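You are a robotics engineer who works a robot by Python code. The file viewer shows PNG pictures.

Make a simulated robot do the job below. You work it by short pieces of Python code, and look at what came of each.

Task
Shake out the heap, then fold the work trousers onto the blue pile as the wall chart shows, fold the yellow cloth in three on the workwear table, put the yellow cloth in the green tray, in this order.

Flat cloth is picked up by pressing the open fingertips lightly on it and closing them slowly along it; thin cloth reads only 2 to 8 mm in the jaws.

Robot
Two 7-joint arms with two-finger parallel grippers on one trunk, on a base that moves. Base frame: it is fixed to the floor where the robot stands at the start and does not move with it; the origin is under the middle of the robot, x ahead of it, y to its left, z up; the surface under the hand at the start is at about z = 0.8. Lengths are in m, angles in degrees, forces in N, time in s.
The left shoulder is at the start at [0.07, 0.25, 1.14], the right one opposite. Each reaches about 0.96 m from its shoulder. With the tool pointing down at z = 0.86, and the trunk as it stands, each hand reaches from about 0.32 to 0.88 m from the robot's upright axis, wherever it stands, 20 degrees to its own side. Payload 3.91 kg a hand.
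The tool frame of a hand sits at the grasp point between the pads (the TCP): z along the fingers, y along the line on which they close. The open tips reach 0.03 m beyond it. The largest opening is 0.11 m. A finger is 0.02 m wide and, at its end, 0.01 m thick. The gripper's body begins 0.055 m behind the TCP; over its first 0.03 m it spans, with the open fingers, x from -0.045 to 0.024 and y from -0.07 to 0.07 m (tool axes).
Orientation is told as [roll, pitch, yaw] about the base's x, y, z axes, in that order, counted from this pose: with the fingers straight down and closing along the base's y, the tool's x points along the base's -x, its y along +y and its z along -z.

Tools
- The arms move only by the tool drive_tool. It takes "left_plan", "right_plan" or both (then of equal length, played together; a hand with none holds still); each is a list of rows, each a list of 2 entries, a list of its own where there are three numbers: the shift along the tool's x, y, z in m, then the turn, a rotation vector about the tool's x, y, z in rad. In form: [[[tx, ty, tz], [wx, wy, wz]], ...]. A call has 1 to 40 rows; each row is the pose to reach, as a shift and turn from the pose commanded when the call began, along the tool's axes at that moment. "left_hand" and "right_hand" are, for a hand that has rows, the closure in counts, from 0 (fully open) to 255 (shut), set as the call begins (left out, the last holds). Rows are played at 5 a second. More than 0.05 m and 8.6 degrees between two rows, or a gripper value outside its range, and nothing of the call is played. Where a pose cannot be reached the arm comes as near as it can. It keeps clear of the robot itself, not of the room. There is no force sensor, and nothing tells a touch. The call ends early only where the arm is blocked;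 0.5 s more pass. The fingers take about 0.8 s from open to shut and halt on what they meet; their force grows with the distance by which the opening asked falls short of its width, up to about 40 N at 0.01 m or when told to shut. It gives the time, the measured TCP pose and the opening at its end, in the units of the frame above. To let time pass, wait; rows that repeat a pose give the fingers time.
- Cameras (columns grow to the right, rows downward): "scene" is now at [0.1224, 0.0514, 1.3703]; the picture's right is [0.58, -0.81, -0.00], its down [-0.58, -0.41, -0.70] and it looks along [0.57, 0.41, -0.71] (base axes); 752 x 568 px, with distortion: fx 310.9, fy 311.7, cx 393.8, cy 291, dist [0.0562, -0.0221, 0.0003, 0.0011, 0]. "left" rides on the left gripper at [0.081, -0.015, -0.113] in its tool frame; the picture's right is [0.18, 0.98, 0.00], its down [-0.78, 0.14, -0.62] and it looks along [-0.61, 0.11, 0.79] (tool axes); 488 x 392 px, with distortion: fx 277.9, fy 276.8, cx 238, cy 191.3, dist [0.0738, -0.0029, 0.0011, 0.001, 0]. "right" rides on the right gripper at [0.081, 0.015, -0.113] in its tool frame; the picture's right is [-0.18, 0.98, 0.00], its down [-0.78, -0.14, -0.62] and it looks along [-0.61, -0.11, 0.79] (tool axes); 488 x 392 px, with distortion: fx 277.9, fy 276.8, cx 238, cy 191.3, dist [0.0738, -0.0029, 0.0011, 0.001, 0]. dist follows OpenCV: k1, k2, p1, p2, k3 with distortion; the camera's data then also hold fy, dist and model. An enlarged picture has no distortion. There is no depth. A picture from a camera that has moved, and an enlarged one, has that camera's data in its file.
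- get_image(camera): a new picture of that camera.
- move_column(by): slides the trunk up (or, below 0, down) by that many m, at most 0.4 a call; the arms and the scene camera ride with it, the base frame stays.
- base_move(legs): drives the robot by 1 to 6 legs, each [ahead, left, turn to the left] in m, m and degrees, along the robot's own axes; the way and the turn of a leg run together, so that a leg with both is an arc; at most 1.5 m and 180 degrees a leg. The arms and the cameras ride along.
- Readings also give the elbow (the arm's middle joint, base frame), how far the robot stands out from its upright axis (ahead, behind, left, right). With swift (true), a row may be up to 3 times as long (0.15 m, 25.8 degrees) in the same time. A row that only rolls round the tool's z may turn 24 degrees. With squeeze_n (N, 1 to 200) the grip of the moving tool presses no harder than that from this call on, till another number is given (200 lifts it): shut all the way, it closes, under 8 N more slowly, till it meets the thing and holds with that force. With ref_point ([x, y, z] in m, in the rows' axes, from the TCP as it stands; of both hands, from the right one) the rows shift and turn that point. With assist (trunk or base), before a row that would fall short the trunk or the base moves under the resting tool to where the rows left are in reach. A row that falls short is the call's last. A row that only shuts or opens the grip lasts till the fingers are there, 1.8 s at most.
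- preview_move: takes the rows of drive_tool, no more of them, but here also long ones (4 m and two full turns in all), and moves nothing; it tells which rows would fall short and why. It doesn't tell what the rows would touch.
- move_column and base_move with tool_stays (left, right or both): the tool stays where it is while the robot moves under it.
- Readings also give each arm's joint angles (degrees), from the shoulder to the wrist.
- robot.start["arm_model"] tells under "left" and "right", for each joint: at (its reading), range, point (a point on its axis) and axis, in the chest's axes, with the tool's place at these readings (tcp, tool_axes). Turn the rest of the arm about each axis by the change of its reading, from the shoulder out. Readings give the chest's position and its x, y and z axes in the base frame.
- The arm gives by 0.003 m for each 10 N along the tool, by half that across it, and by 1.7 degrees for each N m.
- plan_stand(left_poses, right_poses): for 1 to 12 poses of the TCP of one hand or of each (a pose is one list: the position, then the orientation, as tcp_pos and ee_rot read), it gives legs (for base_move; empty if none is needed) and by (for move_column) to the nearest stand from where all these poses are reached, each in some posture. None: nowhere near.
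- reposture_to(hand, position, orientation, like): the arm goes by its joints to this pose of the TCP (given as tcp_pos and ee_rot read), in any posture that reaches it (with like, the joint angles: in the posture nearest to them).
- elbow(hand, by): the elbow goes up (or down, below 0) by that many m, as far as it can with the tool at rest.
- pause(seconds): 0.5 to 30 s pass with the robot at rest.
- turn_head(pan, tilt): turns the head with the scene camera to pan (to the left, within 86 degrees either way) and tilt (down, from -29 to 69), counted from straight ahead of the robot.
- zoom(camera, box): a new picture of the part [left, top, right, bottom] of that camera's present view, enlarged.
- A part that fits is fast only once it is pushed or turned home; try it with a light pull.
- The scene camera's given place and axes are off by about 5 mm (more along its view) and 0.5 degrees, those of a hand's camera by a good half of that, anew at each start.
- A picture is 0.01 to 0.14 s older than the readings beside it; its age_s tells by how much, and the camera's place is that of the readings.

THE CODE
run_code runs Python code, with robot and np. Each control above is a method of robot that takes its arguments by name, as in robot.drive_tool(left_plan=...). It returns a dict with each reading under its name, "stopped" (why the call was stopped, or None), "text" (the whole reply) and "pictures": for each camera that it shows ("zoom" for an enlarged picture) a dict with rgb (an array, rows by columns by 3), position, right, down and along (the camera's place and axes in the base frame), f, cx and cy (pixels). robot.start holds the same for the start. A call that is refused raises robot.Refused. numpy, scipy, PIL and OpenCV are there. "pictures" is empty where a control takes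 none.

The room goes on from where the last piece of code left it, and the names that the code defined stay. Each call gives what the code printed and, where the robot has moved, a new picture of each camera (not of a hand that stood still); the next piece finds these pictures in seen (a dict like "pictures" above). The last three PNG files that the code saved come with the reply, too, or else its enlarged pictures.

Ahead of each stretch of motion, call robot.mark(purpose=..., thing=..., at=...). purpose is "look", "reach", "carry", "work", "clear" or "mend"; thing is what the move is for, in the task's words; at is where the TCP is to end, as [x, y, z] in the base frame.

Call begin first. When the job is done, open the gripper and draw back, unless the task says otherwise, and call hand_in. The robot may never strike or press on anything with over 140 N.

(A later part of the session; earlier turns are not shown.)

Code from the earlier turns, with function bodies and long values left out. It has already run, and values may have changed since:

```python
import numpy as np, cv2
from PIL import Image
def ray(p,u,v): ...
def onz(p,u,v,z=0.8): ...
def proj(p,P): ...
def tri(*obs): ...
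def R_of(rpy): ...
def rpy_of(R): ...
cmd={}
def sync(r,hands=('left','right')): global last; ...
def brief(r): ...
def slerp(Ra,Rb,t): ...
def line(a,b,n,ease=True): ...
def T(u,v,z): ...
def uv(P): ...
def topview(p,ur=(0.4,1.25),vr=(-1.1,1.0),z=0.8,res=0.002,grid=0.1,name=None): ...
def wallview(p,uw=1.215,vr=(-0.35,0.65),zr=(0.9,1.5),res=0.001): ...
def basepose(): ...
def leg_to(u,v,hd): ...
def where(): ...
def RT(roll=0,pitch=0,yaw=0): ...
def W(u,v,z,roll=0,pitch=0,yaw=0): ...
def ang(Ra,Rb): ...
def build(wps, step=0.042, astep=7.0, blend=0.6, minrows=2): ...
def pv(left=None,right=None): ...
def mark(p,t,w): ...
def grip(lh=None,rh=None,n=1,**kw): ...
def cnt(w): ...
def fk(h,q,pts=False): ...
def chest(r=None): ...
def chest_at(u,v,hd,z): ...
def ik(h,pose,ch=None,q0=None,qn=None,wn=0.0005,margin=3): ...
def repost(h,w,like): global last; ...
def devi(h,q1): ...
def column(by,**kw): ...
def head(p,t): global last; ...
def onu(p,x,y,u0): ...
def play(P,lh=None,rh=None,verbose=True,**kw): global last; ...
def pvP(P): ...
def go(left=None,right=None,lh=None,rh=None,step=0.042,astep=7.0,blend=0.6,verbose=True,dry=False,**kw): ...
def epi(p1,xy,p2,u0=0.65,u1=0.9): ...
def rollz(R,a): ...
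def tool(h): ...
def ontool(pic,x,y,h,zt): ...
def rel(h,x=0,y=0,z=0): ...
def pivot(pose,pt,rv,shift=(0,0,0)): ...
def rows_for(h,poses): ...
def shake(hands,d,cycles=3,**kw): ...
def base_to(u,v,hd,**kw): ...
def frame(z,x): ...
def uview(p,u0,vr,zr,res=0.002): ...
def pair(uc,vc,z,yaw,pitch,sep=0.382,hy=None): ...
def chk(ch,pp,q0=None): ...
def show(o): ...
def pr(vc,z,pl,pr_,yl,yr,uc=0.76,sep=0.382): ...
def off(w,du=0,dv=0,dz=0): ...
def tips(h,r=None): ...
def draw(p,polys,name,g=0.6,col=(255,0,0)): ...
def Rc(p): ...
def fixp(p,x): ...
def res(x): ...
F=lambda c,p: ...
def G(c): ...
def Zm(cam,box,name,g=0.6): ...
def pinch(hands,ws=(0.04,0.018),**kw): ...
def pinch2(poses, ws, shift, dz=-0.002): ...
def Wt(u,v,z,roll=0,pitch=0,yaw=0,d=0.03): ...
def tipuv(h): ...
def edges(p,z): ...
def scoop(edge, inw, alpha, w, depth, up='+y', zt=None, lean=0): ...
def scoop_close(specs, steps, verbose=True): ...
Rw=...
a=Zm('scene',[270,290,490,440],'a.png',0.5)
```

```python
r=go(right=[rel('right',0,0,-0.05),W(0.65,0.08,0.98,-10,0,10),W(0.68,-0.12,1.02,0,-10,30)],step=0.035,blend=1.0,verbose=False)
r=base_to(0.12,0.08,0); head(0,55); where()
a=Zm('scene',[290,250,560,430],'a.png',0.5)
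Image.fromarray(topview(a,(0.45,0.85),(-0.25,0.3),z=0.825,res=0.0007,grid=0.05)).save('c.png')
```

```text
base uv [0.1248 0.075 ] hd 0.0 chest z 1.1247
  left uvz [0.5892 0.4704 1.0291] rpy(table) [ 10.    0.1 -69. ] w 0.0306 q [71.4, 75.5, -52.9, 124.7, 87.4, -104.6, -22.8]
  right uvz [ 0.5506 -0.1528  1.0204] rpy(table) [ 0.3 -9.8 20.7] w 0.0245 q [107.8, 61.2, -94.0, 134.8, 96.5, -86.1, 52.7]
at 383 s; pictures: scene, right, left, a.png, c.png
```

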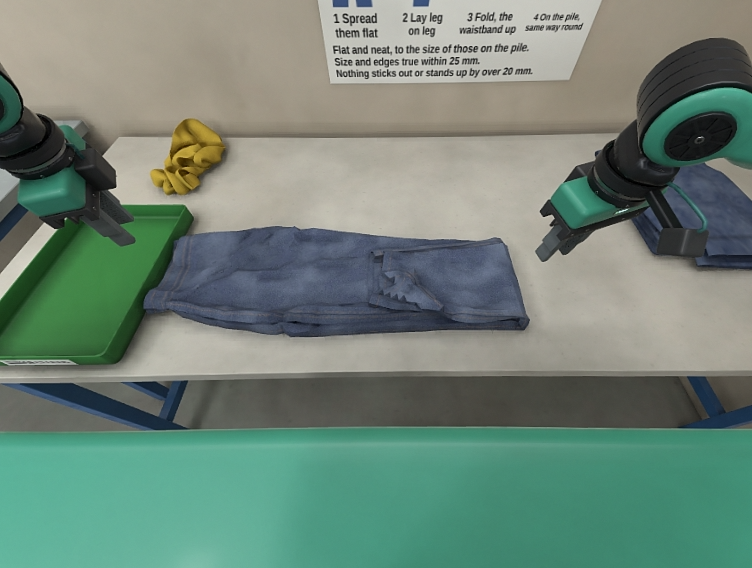

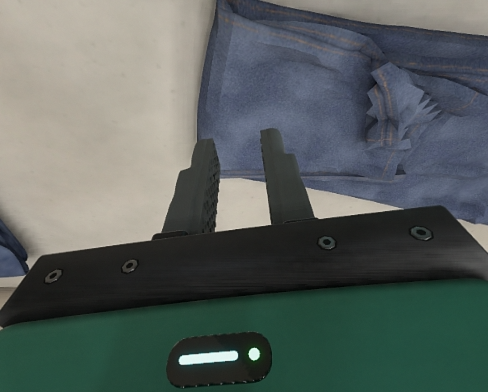

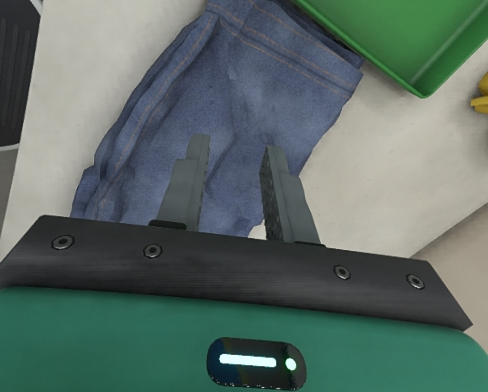

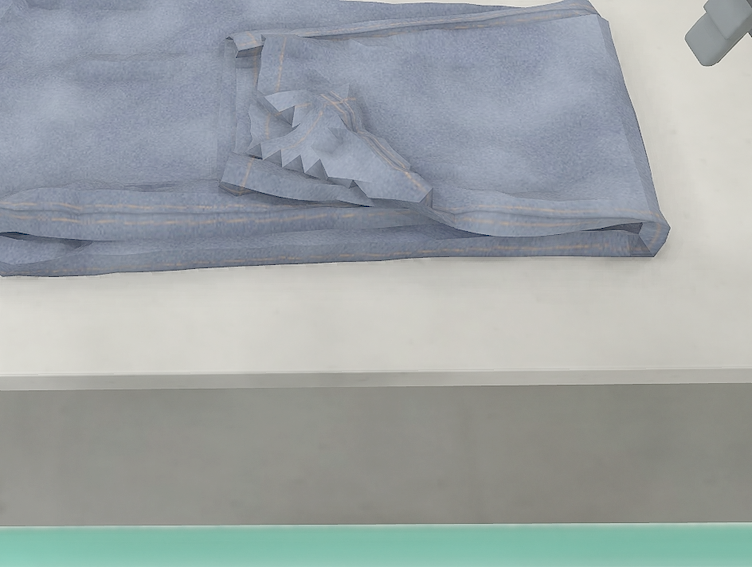

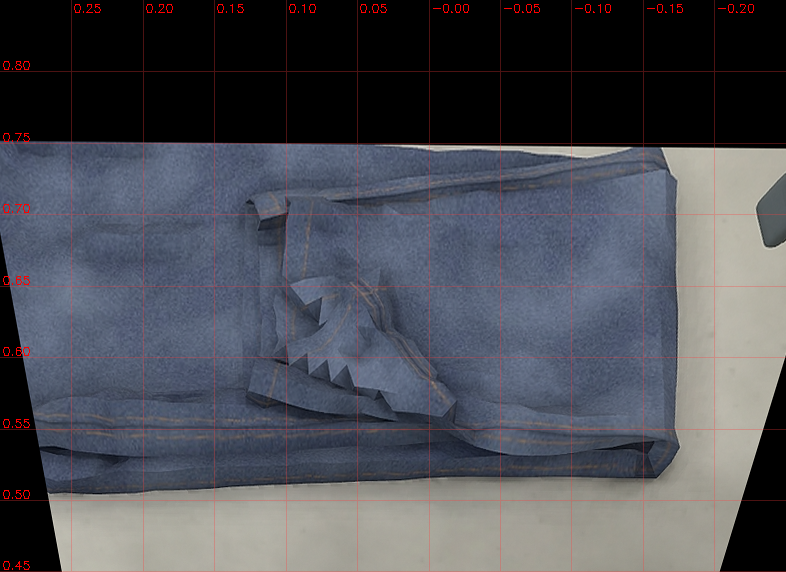

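```python
A28=Zm('scene',[360,240,460,320],'a.png',0.5)
B28=Zm('right',[335,30,460,190],'b.png',0.5)
```

```text
at 383 s; pictures: a.png, b.png
```

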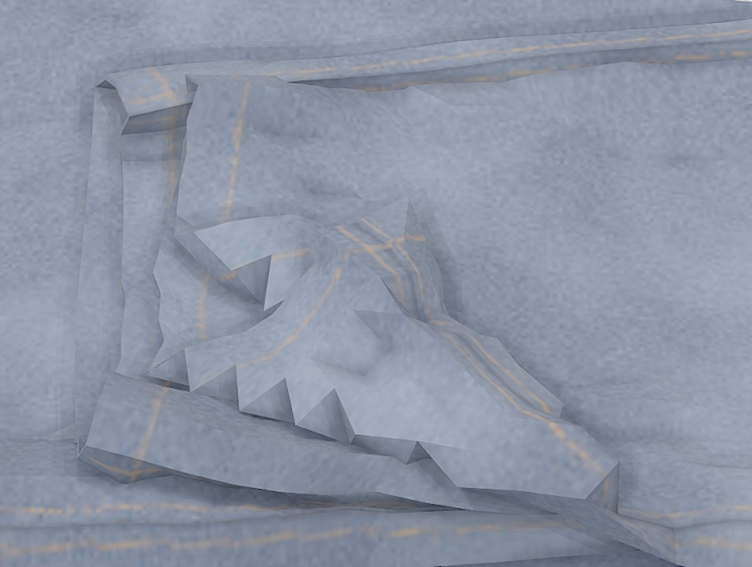

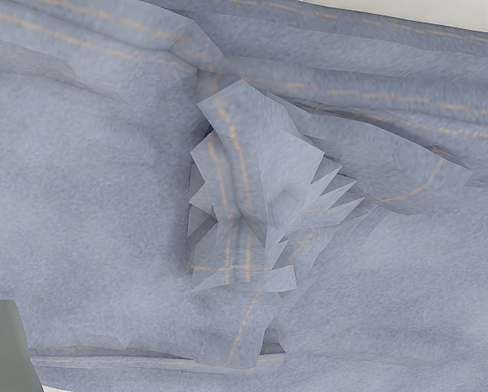

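```python
for n,p1,p2 in [('seamX',(352,247),(248,266)),('tipR',(408,198),(188,293)),('stR',(425,238),(193,270)),('base',(618,463),(197,104)),('base2',(586,498),(243,79)),('lowcorner',(80,455),(472,171)),('zig',(190,390),(365,199)),('inseam',(197,82),(257,371))]:
    X,e=tri((A28,*p1),(B28,*p2)); print(n,uv(X),np.round(e,4))
```

```text
seamX [0.6276 0.052  0.8463] [0.0006 0.0006]
tipR [0.6509 0.0351 0.8406] [0.0004 0.0004]
stR [0.6375 0.0308 0.8393] [0.0006 0.0006]
base [ 0.557  -0.0156  0.8454] [0. 0.]
base2 [ 0.5434 -0.0055  0.8498] [0.0002 0.0002]
lowcorner [0.5648 0.1264 0.8404] [0.0009 0.0009]
zig [0.5909 0.0975 0.8311] [0.0002 0.0002]
inseam [0.6893 0.096  0.8496] [0.0014 0.0014]
at 383 s; pictures: none, as the robot has not moved
```

```python
e2=(0.640,0.027)
g=scoop(e2,132,12,0.045,0.03,'+y',0.826)
mark('mend','hem of the work trousers',g)
r=go(right=[off(g,0.01,-0.02,0.07),g],rh=cnt(0.045),step=0.03,blend=1.0)
b=Zm('right',[100,20,400,240],'b.png')
```

```text
base uv [0.1247 0.075 ] hd 0.0 chest z 1.1292
  left uvz [0.5885 0.4718 1.0295] rpy(table) [ 10.   0. -69.] w 0.0306 q [71.1, 75.8, -53.1, 125.0, 87.2, -104.1, -22.8]
  right uvz [0.6393 0.0266 0.86  ] rpy(table) [11.9  0.  41.9] w 0.0447 q [87.8, 29.0, -99.4, 104.2, 95.6, -73.8, 31.3]
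  err {'right': [0.0005, -0.0017, -0.0017]} t 385.9
at 386 s; pictures: scene, right, b.png
```

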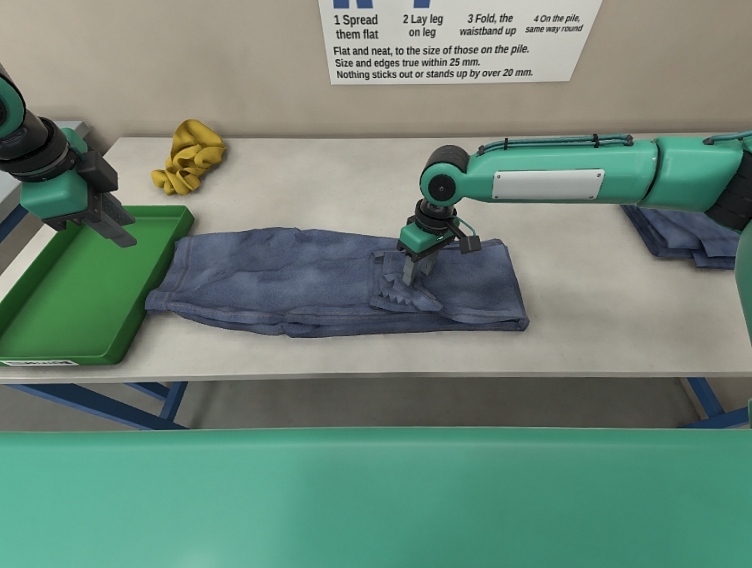

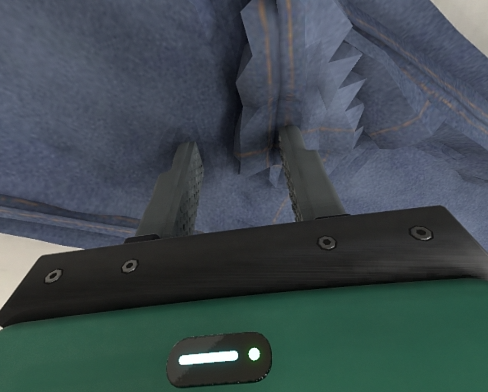

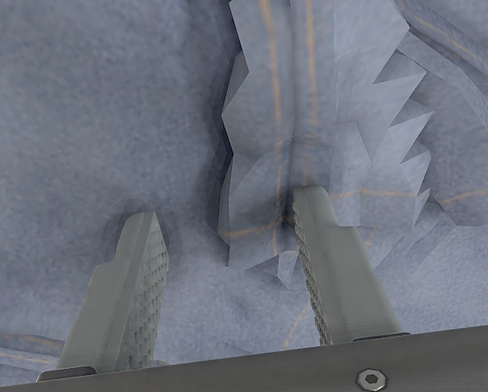

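```python
r=scoop_close({'right':(e2,132,0.036,'+y',0.827)},[(12,0.026),(14,0.008)])
Rw=[Wt(0.605,0.06,0.885,5,0,42),Wt(0.565,0.085,0.885,-10,-10,42),Wt(0.535,0.10,0.845,-22,-15,42)]
mark('mend','hem of the work trousers',Rw[-1])
r=go(right=Rw,step=0.018)
a=Zm('scene',[330,230,480,350],'a.png',0.5)
```

```text
base uv [0.1247 0.075 ] hd 0.0 chest z 1.1292
  left uvz [0.5886 0.4718 1.0296] rpy(table) [ 10.   0. -69.] w 0.0306 q [71.1, 75.7, -53.1, 124.9, 87.2, -104.1, -22.8]
  right uvz [0.6249 0.0439 0.8583] rpy(table) [13.9  0.2 41.8] w 0.0027 q [86.8, 27.8, -98.7, 105.2, 96.2, -73.0, 33.3]
  err {'right': [0.0015, -0.0016, -0.0007]} t 387.5
base uv [0.1247 0.075 ] hd 0.0 chest z 1.1251
  left uvz [0.5886 0.4716 1.0297] rpy(table) [ 10.   0. -69.] w 0.0306 q [71.4, 75.5, -53.0, 124.9, 87.3, -104.5, -22.6]
  right uvz [0.5233 0.1037 0.8708] rpy(table) [-22.1 -15.   41.9] w 0.0028 q [97.7, 4.5, -110.2, 124.6, 66.6, -89.0, 84.0]
  err {'right': [0.0011, 0.0002, -0.0011]} t 390.3
at 390 s; pictures: scene, right, a.png
```

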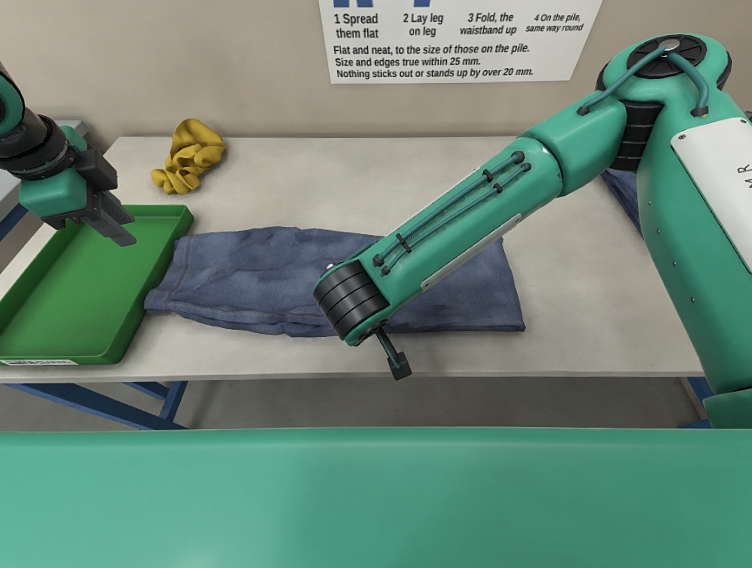

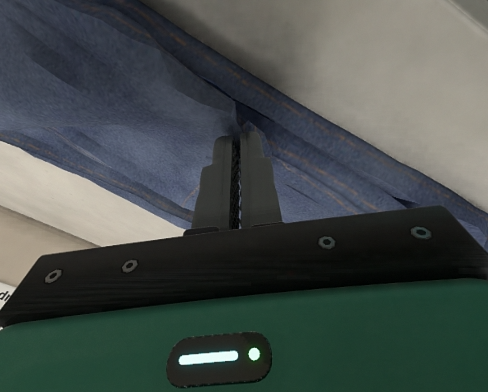

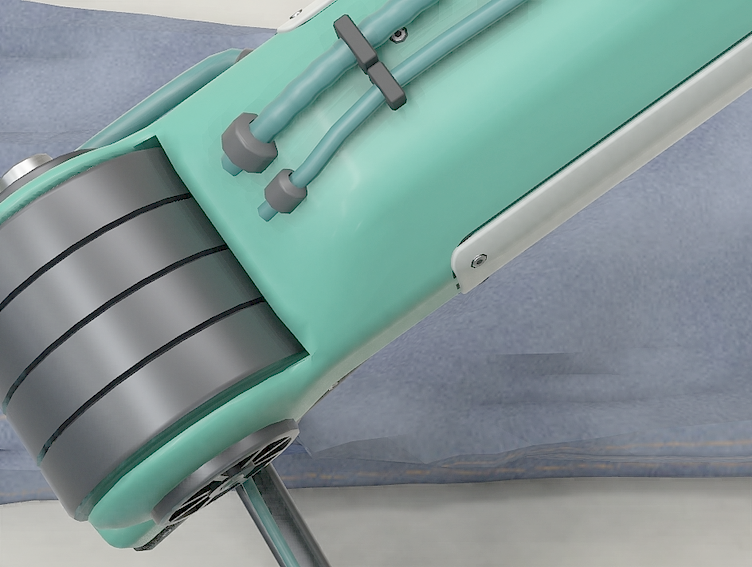

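```python
r=go(right=[off(cmd['right'],0.013,-0.002,-0.004)],step=0.012,verbose=False)
mark('clear','hem of the work trousers',T(0.6,-0.2,1.0))
r=grip(rh=cnt(0.025),verbose=False)
r=go(right=[rel('right',0,0,-0.05),W(0.57,0.0,0.98,-5,-10,30),W(0.58,-0.25,1.02,0,-10,20)],step=0.04,blend=1.0)
a=Zm('scene',[130,200,550,400],'a.png',0.55)
Image.fromarray(topview(a,(0.45,0.85),(-0.25,0.62),z=0.825,res=0.0009,grid=0.05)).save('c.png')
```

```text
base uv [0.1247 0.075 ] hd 0.0 chest z 1.1252
  left uvz [0.588  0.4703 1.0305] rpy(table) [ 10.    0.1 -69. ] w 0.0306 q [71.4, 75.5, -53.0, 124.7, 87.4, -104.5, -22.8]
  right uvz [ 0.5772 -0.2507  1.0185] rpy(table) [ -0.2 -10.   19.9] w 0.0246 q [106.5, 74.1, -94.0, 128.6, 95.1, -88.2, 34.6]
  err {'right': [-0.0028, -0.0007, -0.0015]} t 395.9
at 396 s; pictures: scene, right, a.png, c.png
```

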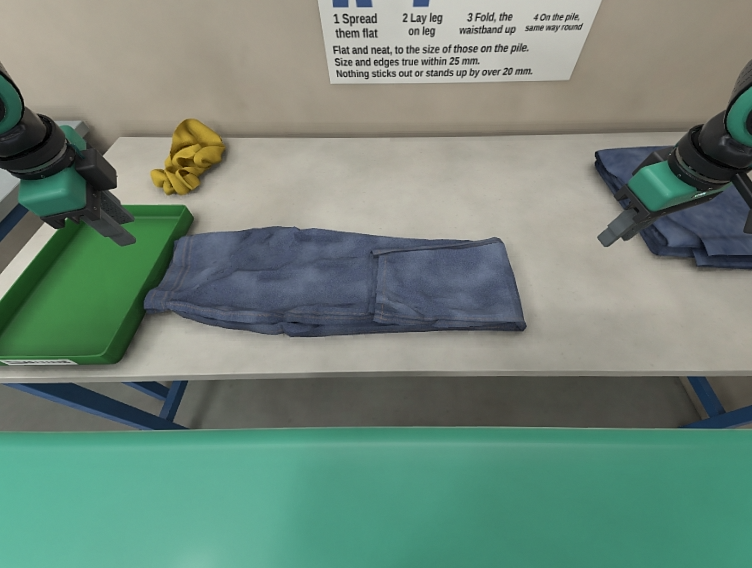

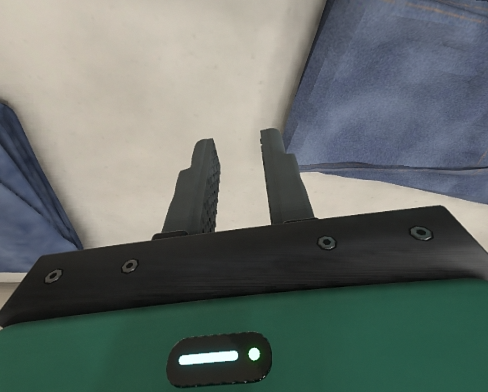

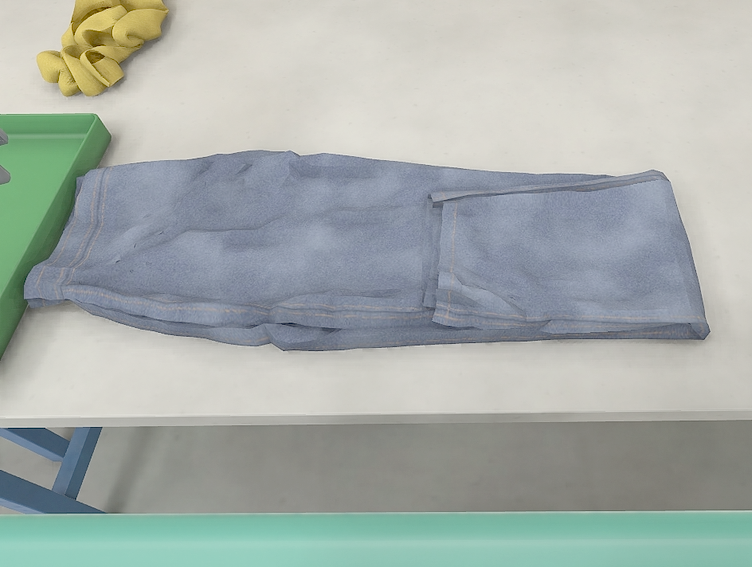

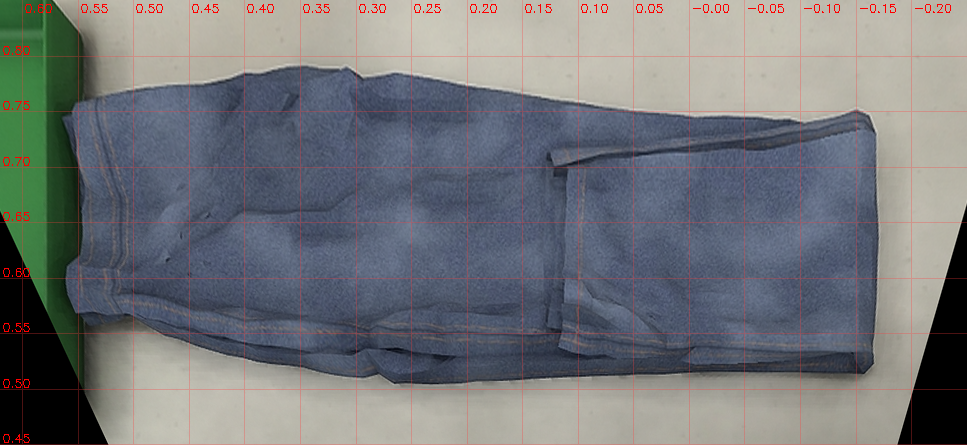

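```python
e3=(0.635,-0.17)
g=scoop(e3,90,28,0.062,0.045,'+y',0.799)
mark('reach','fold of the work trousers',g)
r=go(right=[off(g,0,-0.02,0.07),g],rh=cnt(0.062),step=0.03,blend=1.0,verbose=False)
b=Zm('right',[100,0,400,240],'a.png')
r=scoop_close({'right':(e3,90,0.04,'+y',0.799)},[(28,0.045),(32,0.028),(35,0.014)])
b=Zm('right',[100,0,400,240],'b.png')
```

```text
base uv [0.1248 0.0751] hd 0.0 chest z 1.1273
  left uvz [0.5876 0.47   1.0305] rpy(table) [ 10.1   0.1 -69. ] w 0.0306 q [71.2, 75.6, -53.1, 124.7, 87.2, -104.2, -22.8]
  right uvz [ 0.6355 -0.1541  0.8356] rpy(table) [35.2 -0.3 -0.2] w 0.0096 q [81.8, 63.3, -101.1, 111.5, 108.3, -49.5, 35.8]
  err {'right': [0.0005, -0.0012, 0.0034]} t 400.9
at 401 s; pictures: scene, right, a.png, b.png
```

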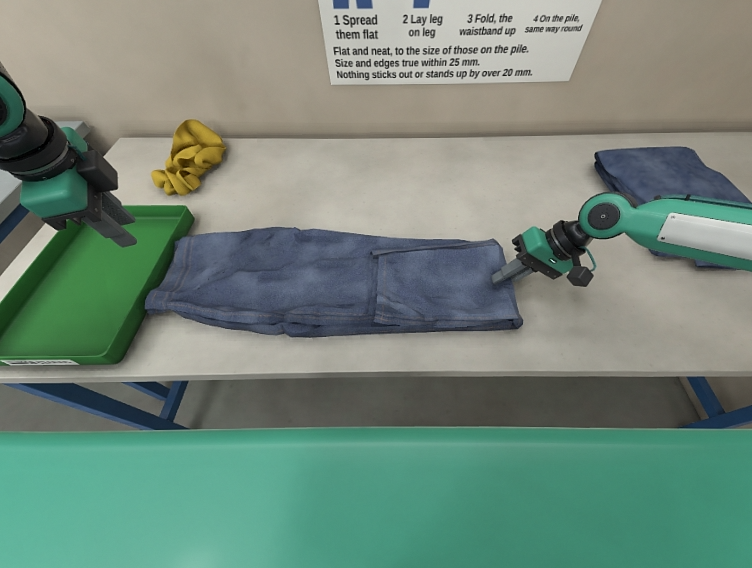

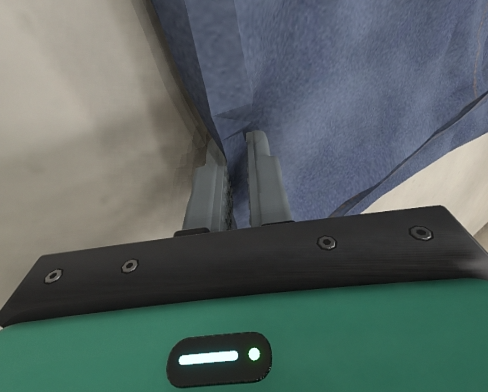

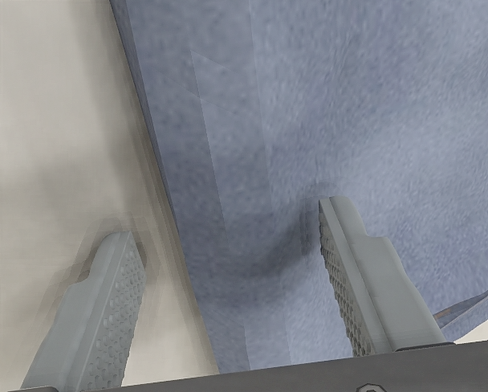

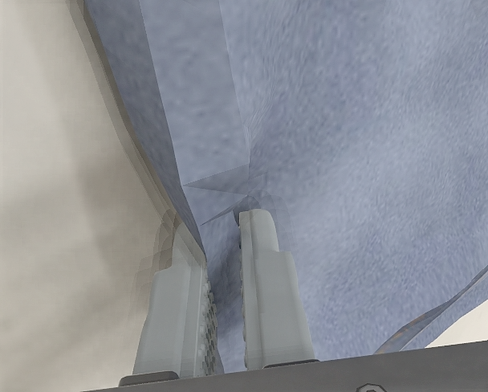

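```python
mark('carry','work trousers',off(cmd['right'],0,-0.09,0.006))
r=go(right=[off(cmd['right'],0,-0.015,0.008),off(cmd['right'],0,-0.092,0.008)],left=[W(0.60,0.48,1.02,5,0,-55),W(0.63,0.50,0.98,-10,0,-15)],step=0.022)
a=Zm('scene',[130,200,580,400],'a.png',0.55)
Image.fromarray(topview(a,(0.45,0.85),(-0.3,0.62),z=0.82,res=0.0009,grid=0.05)).save('c.png')
```

```text
base uv [0.1247 0.075 ] hd 0.0 chest z 1.1282
  left uvz [0.6306 0.4992 0.9799] rpy(table) [-10.    0.3 -15.3] w 0.0306 q [64.9, 73.2, -53.6, 107.7, 96.6, -100.8, 18.9]
  right uvz [ 0.6345 -0.2469  0.839 ] rpy(table) [35.  -0.1 -0.1] w 0.009 q [79.7, 72.2, -97.6, 106.9, 115.3, -56.6, 21.6]
  err {'left': [0.0006, -0.0008, -0.0001], 'right': [-0.0005, -0.002, -0.0012]} t 403.9
at 404 s; pictures: scene, right, left, a.png, c.png
```

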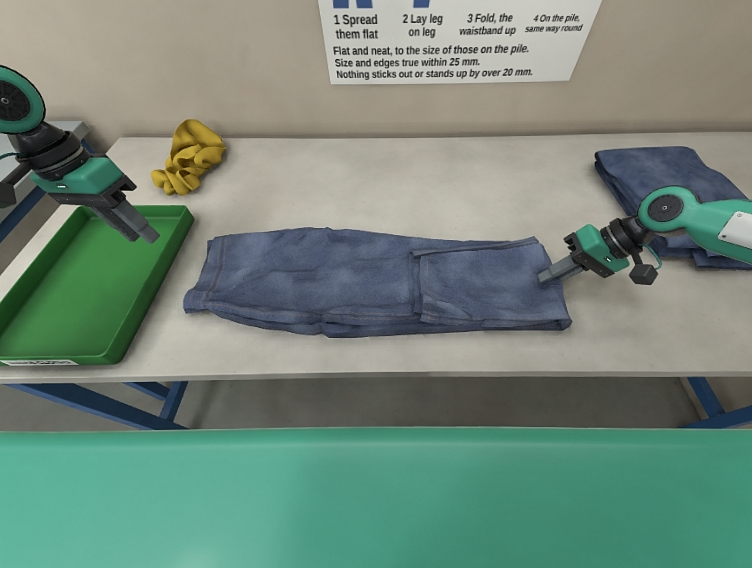

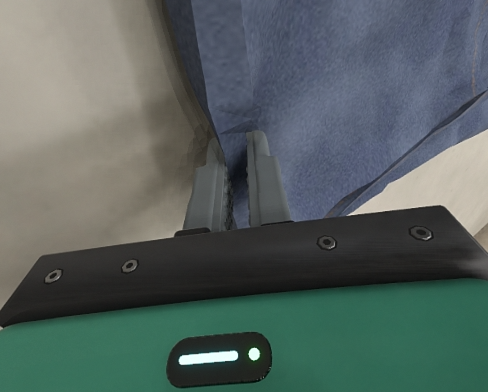

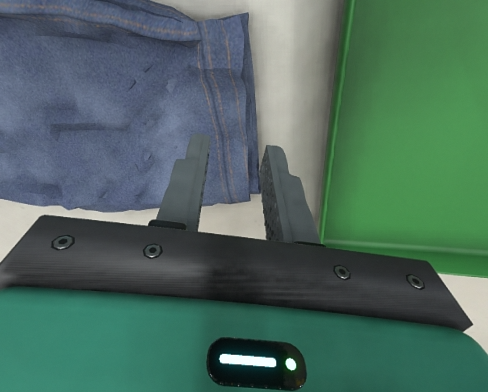

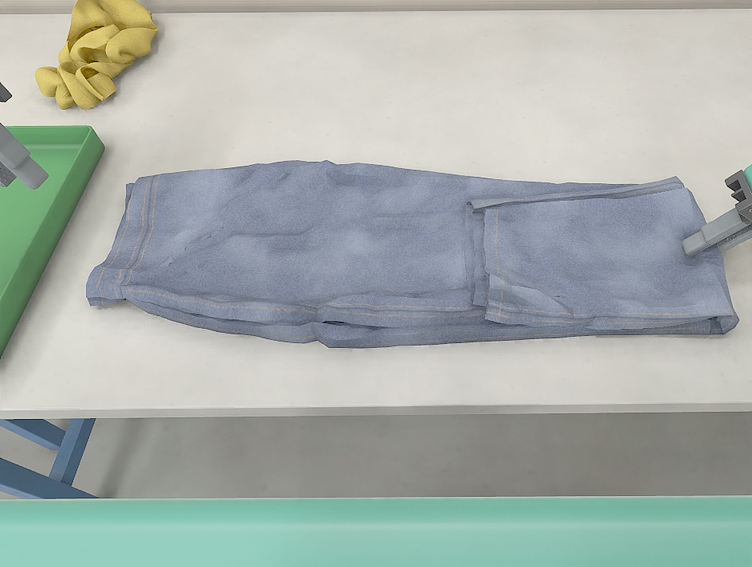

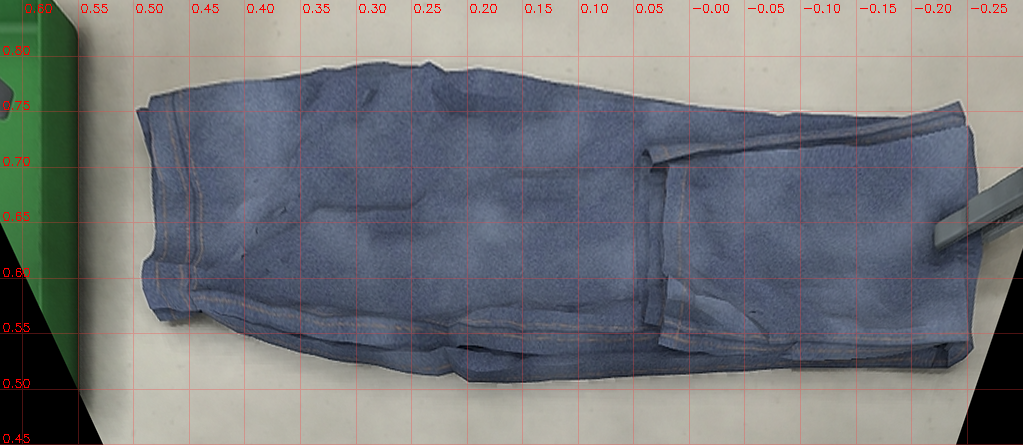

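```python
L29=G('left'); b=Zm('left',[170,0,300,220],'b.png')
mark('clear','fold of the work trousers',T(0.6,-0.4,1.0))
r=grip(rh=cnt(0.028),verbose=False)
r=go(right=[off(rel('right',0,0,-0.02),0,-0.025,-0.008),off(rel('right',0,0,-0.07),0,-0.03,0),W(0.58,-0.42,1.02,10,-5,20)],step=0.04,blend=0.8,verbose=False)
e4=(0.665,0.494)
g=scoop(e4,-90,22,0.06,0.045,'-y',0.7985)
mark('reach','waistband of the work trousers',g)
r=base_to(0.12,-0.10,0)
r=go(left=[off(g,0,0.0,0.08),g],lh=cnt(0.06),step=0.035,blend=1.0)
b=Zm('left',[100,0,400,240],'a.png')
```

```text
base uv [ 0.1168 -0.0949] hd -0.5 chest z 1.1265
  left uvz [0.665  0.4897 0.8426] rpy(table) [-21.8  -0.1  -0.1] w 0.0597 q [52.3, 74.8, -57.2, 75.7, 103.8, -84.6, -3.3]
  right uvz [ 0.5696 -0.5962  1.0185] rpy(table) [10.  -5.1 19.6] w 0.0281 q [93.9, 87.9, -81.9, 109.5, 103.9, -95.6, 2.9]
  err {'left': [0.0, 0.0017, 0.002]} t 411.2
at 411 s; pictures: scene, right, left, b.png, a.png
```

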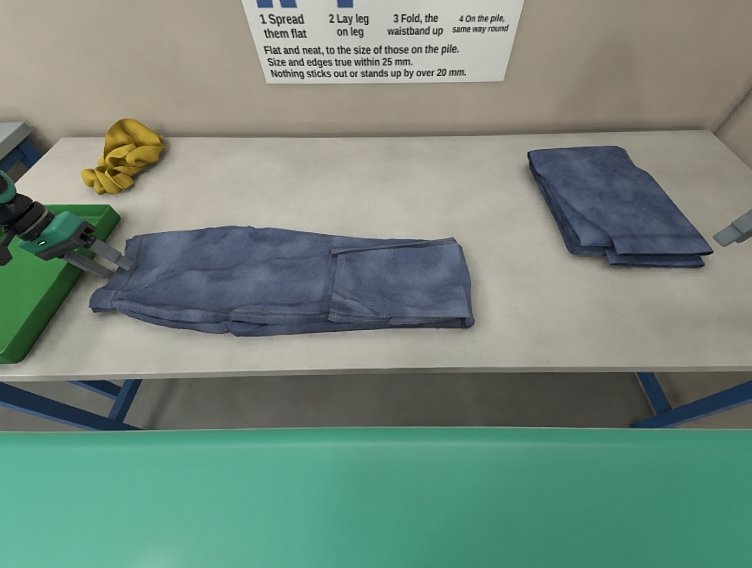

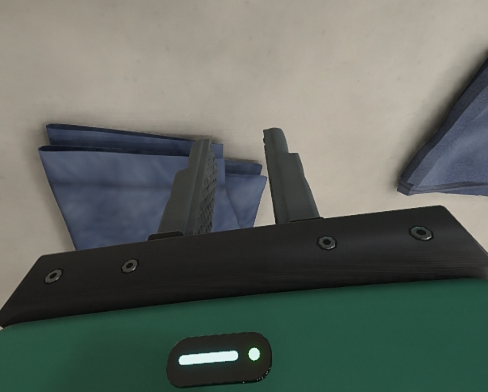

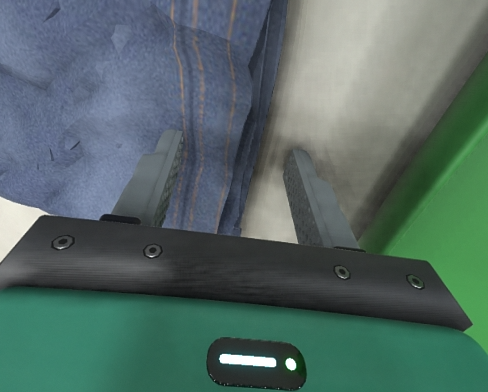

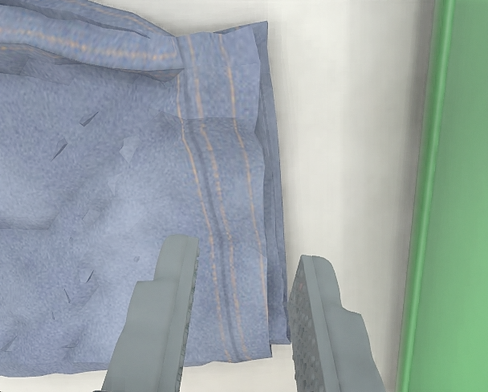

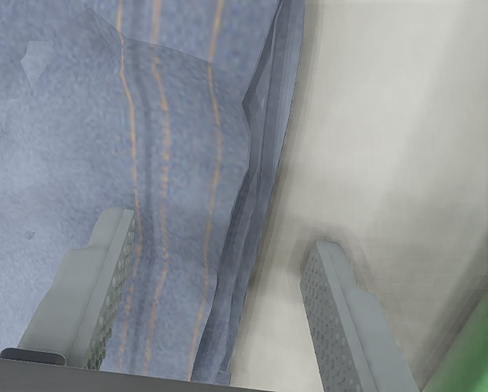

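```python
r=scoop_close({'left':(e4,-90,0.047,'-y',0.798)},[(13,0.045),(14,0.032),(18,0.019),(24,0.008)])
mark('work','waistband of the work trousers',Wt(0.665,-0.24,0.86))
r=go(left=[Wt(0.665,0.435,0.87,-20,0,0)],step=0.025)
b=Zm('left',[100,0,400,240],'b.png'); a=Zm('scene',[40,180,240,340],'a.png')
```

```text
base uv [ 0.1168 -0.0949] hd -0.5 chest z 1.1282
  left uvz [0.6658 0.4669 0.8348] rpy(table) [-24.3  -0.2   0.1] w 0.0056 q [50.4, 74.3, -56.4, 77.7, 105.7, -83.0, -1.6]
  right uvz [ 0.5706 -0.5957  1.0174] rpy(table) [ 9.9 -5.3 19.6] w 0.0281 q [93.9, 87.9, -82.0, 109.4, 103.9, -95.6, 2.9]
  err {'left': [0.0008, 0.004, 0.0045]} t 414.4
base uv [ 0.1168 -0.0949] hd -0.5 chest z 1.1265
  left uvz [0.6655 0.4467 0.8981] rpy(table) [-20.    0.    0.3] w 0.0049 q [55.5, 75.8, -54.1, 85.1, 101.7, -88.8, 7.2]
  right uvz [ 0.571  -0.5953  1.0178] rpy(table) [ 9.9 -5.1 19.6] w 0.0281 q [94.0, 87.9, -81.9, 109.5, 103.9, -95.6, 2.9]
  err {'left': [0.0005, 0.0014, -0.0001]} t 415.6
at 416 s; pictures: scene, left, b.png, a.png
```

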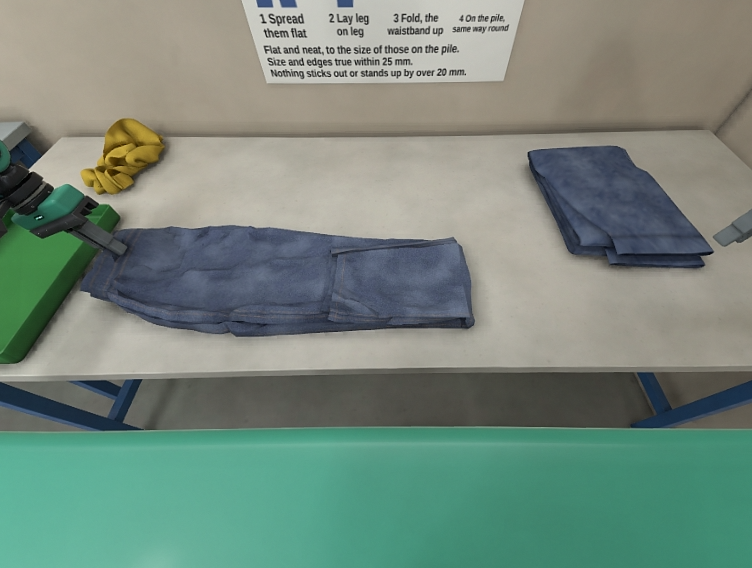

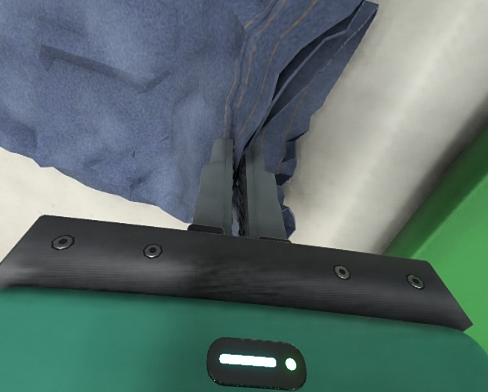

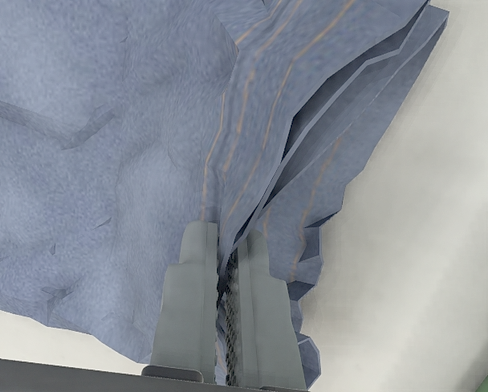

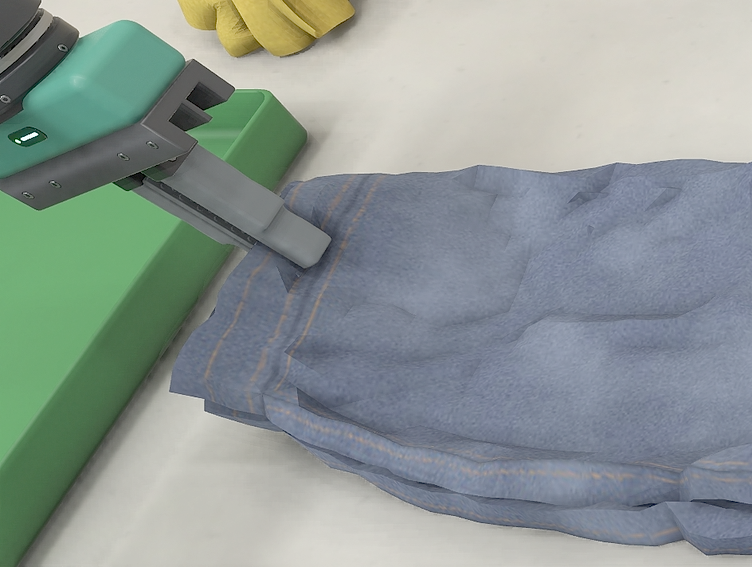

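```python
Lw=[Wt(0.665,0.35,0.95,-14,0,0),Wt(0.665,0.22,1.04,-5,0,0),Wt(0.665,0.08,1.10,5,0,0),Wt(0.665,-0.05,1.08,15,0,0),Wt(0.665,-0.155,1.0,25,0,0),Wt(0.665,-0.21,0.925,32,0,0),Wt(0.665,-0.232,0.865,36,0,0)]
r=go(left=Lw,step=0.03,blend=0.8)
```

```text
base uv [ 0.1168 -0.0948] hd -0.5 chest z 1.1278
  left uvz [ 0.6646 -0.2493  0.8887] rpy(table) [35.7  0.   0. ] w 0.0049 q [95.9, -22.9, -114.3, 55.7, 100.9, -106.0, 74.9]
  right uvz [ 0.5708 -0.5957  1.0182] rpy(table) [ 9.9 -5.1 19.6] w 0.0281 q [93.9, 87.9, -81.6, 109.8, 103.9, -95.8, 3.3]
  err {'left': [-0.0004, 0.0003, -0.0006]} t 422.3
at 423 s; pictures: scene, left
```

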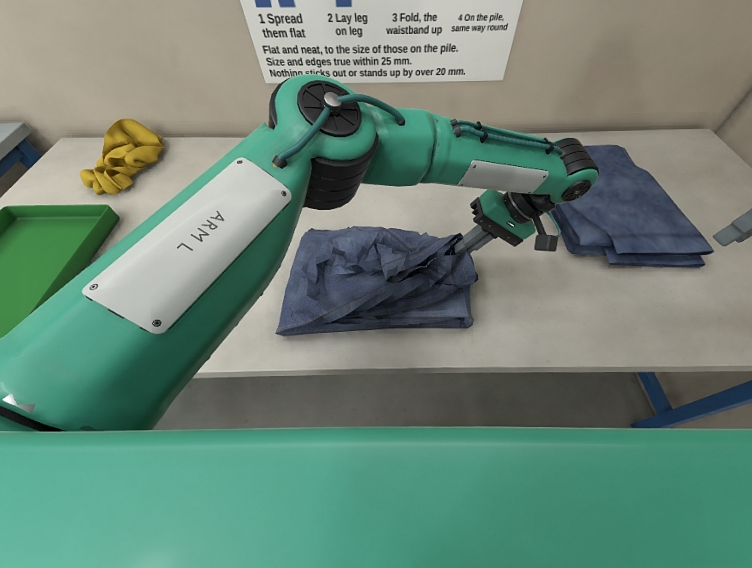

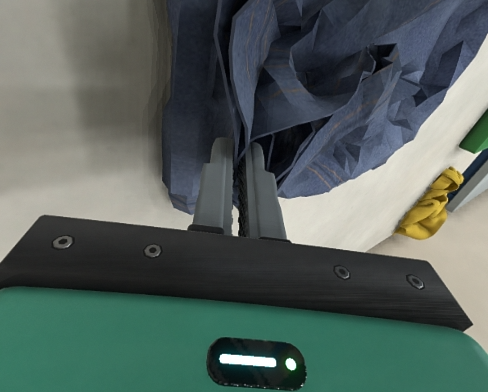

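```python
a=Zm('scene',[265,200,505,360],'a.png',0.5)
b=Zm('left',[150,0,480,240],'b.png',0.5)
Image.fromarray(topview(a,(0.45,0.85),(-0.35,0.2),z=0.84,res=0.0007,grid=0.05)).save('c.png')
```

```text
at 423 s; pictures: a.png, b.png, c.png
```

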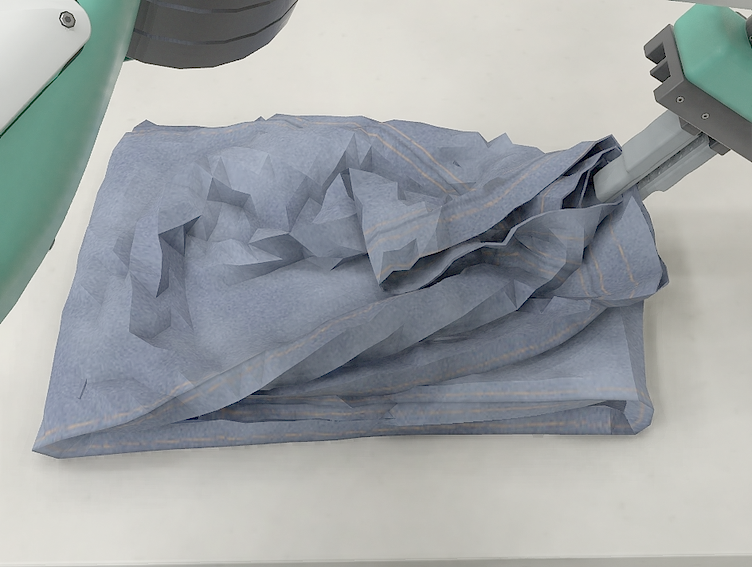

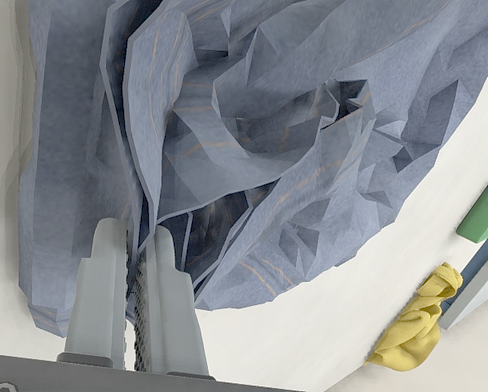

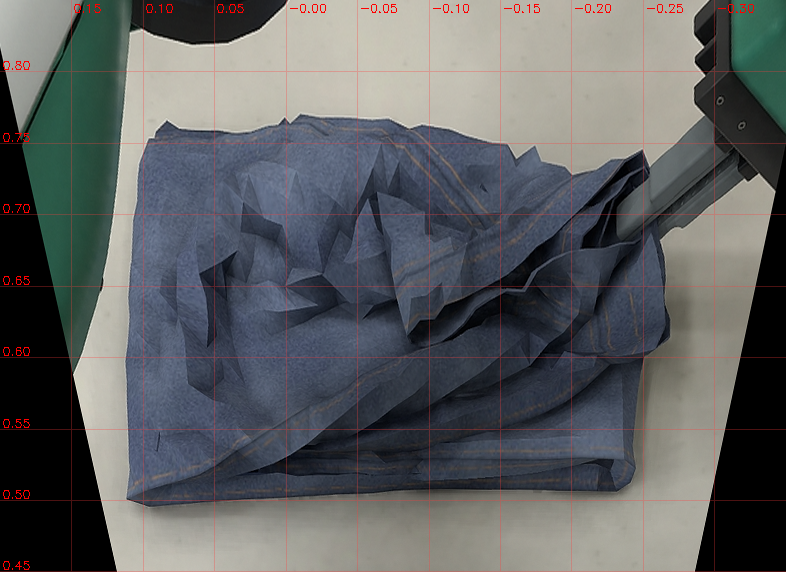

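```python
r=go(left=[Wt(0.665,-0.24,0.848,38,0,0)],step=0.012,verbose=False)
mark('clear','waistband of the work trousers',T(0.6,-0.15,1.0))
r=grip(lh=cnt(0.025),verbose=False)
r=go(left=[rel('left',0,0,-0.055),W(0.64,-0.2,0.99,15,0,0),W(0.57,0.08,1.03,-12,-5,-25)],right=[W(0.58,-0.55,1.02,10,-5,22),W(0.58,-0.45,1.02,15,-5,25),W(0.57,-0.30,1.02,15,-5,30)],step=0.04,blend=1.0)
A30=Zm('scene',[265,200,505,360],'a.png',0.5)
Image.fromarray(topview(A30,(0.45,0.85),(-0.35,0.2),z=0.85,res=0.0007,grid=0.05)).save('c.png')
```

```text
left hand would fall short: row 1, 2 (row 1: joint 2, 6 at its end (1 is at the shoulder); short by 0.017 m and 0.0 degrees; another posture of the arm reaches the last pose; with assist the robot looks for a place from which the rows are in reach)
Traceback (most recent call last):
  File "code118", line 5, in <module>
    r=go(left=[rel('left',0,0,-0.055),W(0.64,-0.2,0.99,15,0,0),W(0.57,0.08,1.03,-12,-5,-25)],right=[W(0.58,-0.55,1.02,10,-5,22),W(0.58,-0.45,1.02,15,-5,25),W(0.57,-0.30,1.02,15,-5,30)],step=0.04,blend=1.0)
  File "code29", line 36, in go
    print(t); raise RuntimeError('not in reach; nothing moved')
              ^^^^^^^^^^^^^^^^^^^^^^^^^^^^^^^^^^^^^^^^^^^^^^^^^
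RuntimeError: not in reach; nothing moved
at 425 s; pictures: scene, left
```

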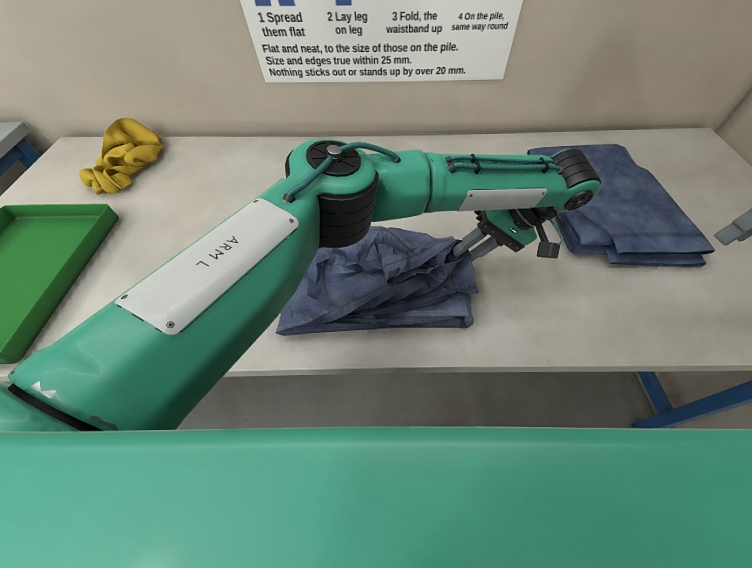

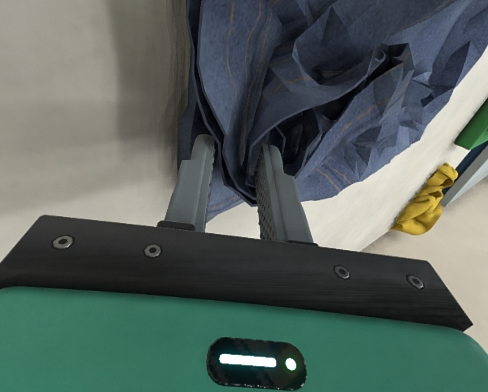

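```python
r=go(left=[Wt(0.665,-0.275,0.885,14,0,0),Wt(0.65,-0.23,0.97,0,0,-10),W(0.57,0.10,1.03,-12,-5,-25)],right=[W(0.58,-0.59,1.02,10,-5,20),W(0.58,-0.54,1.02,15,-5,25),W(0.57,-0.30,1.02,15,-5,30)],step=0.04,blend=0.7)
A30=Zm('scene',[265,200,505,360],'a.png',0.5)
Image.fromarray(topview(A30,(0.45,0.85),(-0.35,0.2),z=0.85,res=0.0007,grid=0.05)).save('c.png')
```

```text
base uv [ 0.1168 -0.0949] hd -0.5 chest z 1.1298
  left uvz [0.5715 0.103  1.029 ] rpy(table) [-12.3  -5.1 -25. ] w 0.0249 q [86.1, 56.7, -70.2, 125.3, 102.9, -92.3, 44.8]
  right uvz [ 0.5717 -0.2982  1.0194] rpy(table) [14.9 -4.9 30. ] w 0.0281 q [93.3, 57.5, -81.3, 123.7, 106.8, -85.7, 36.3]
  err {'left': [0.0015, 0.003, -0.001], 'right': [0.0017, 0.0018, -0.0006]} t 428.9
at 429 s; pictures: scene, right, left, a.png, c.png
```

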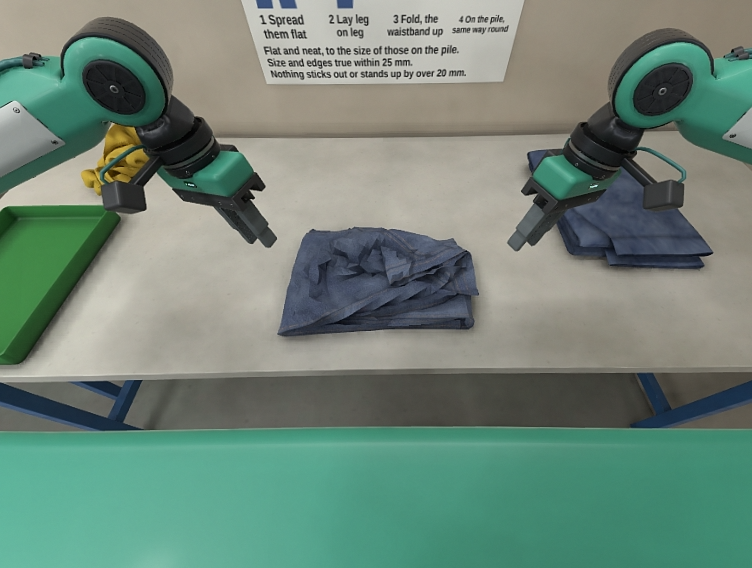

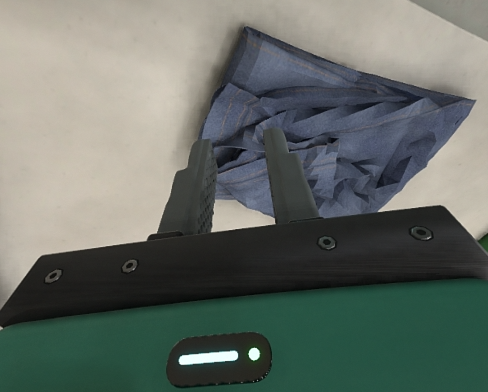

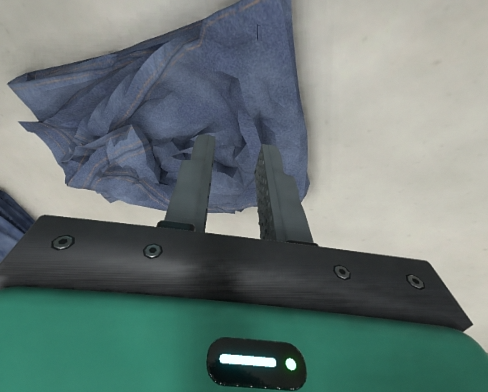

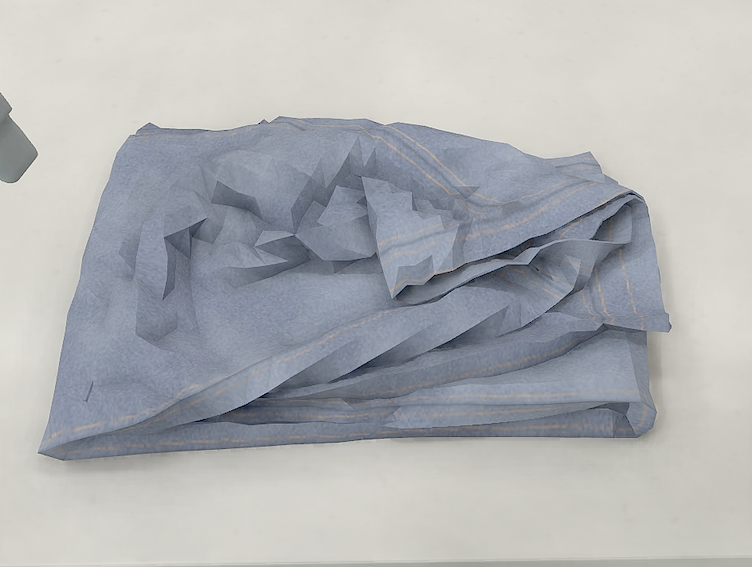

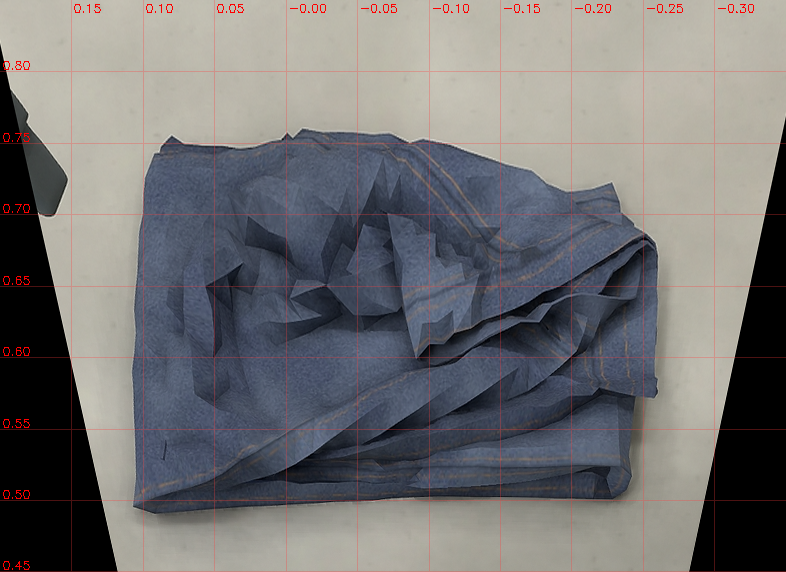

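```python
B30=Zm('right',[195,70,385,225],'b.png',0.5)
C30=Zm('left',[10,70,190,215],'c.png',0.5)
A31=Zm('scene',[365,222,487,314],'a.png',0.5)
```

```text
at 429 s; pictures: b.png, c.png, a.png
```

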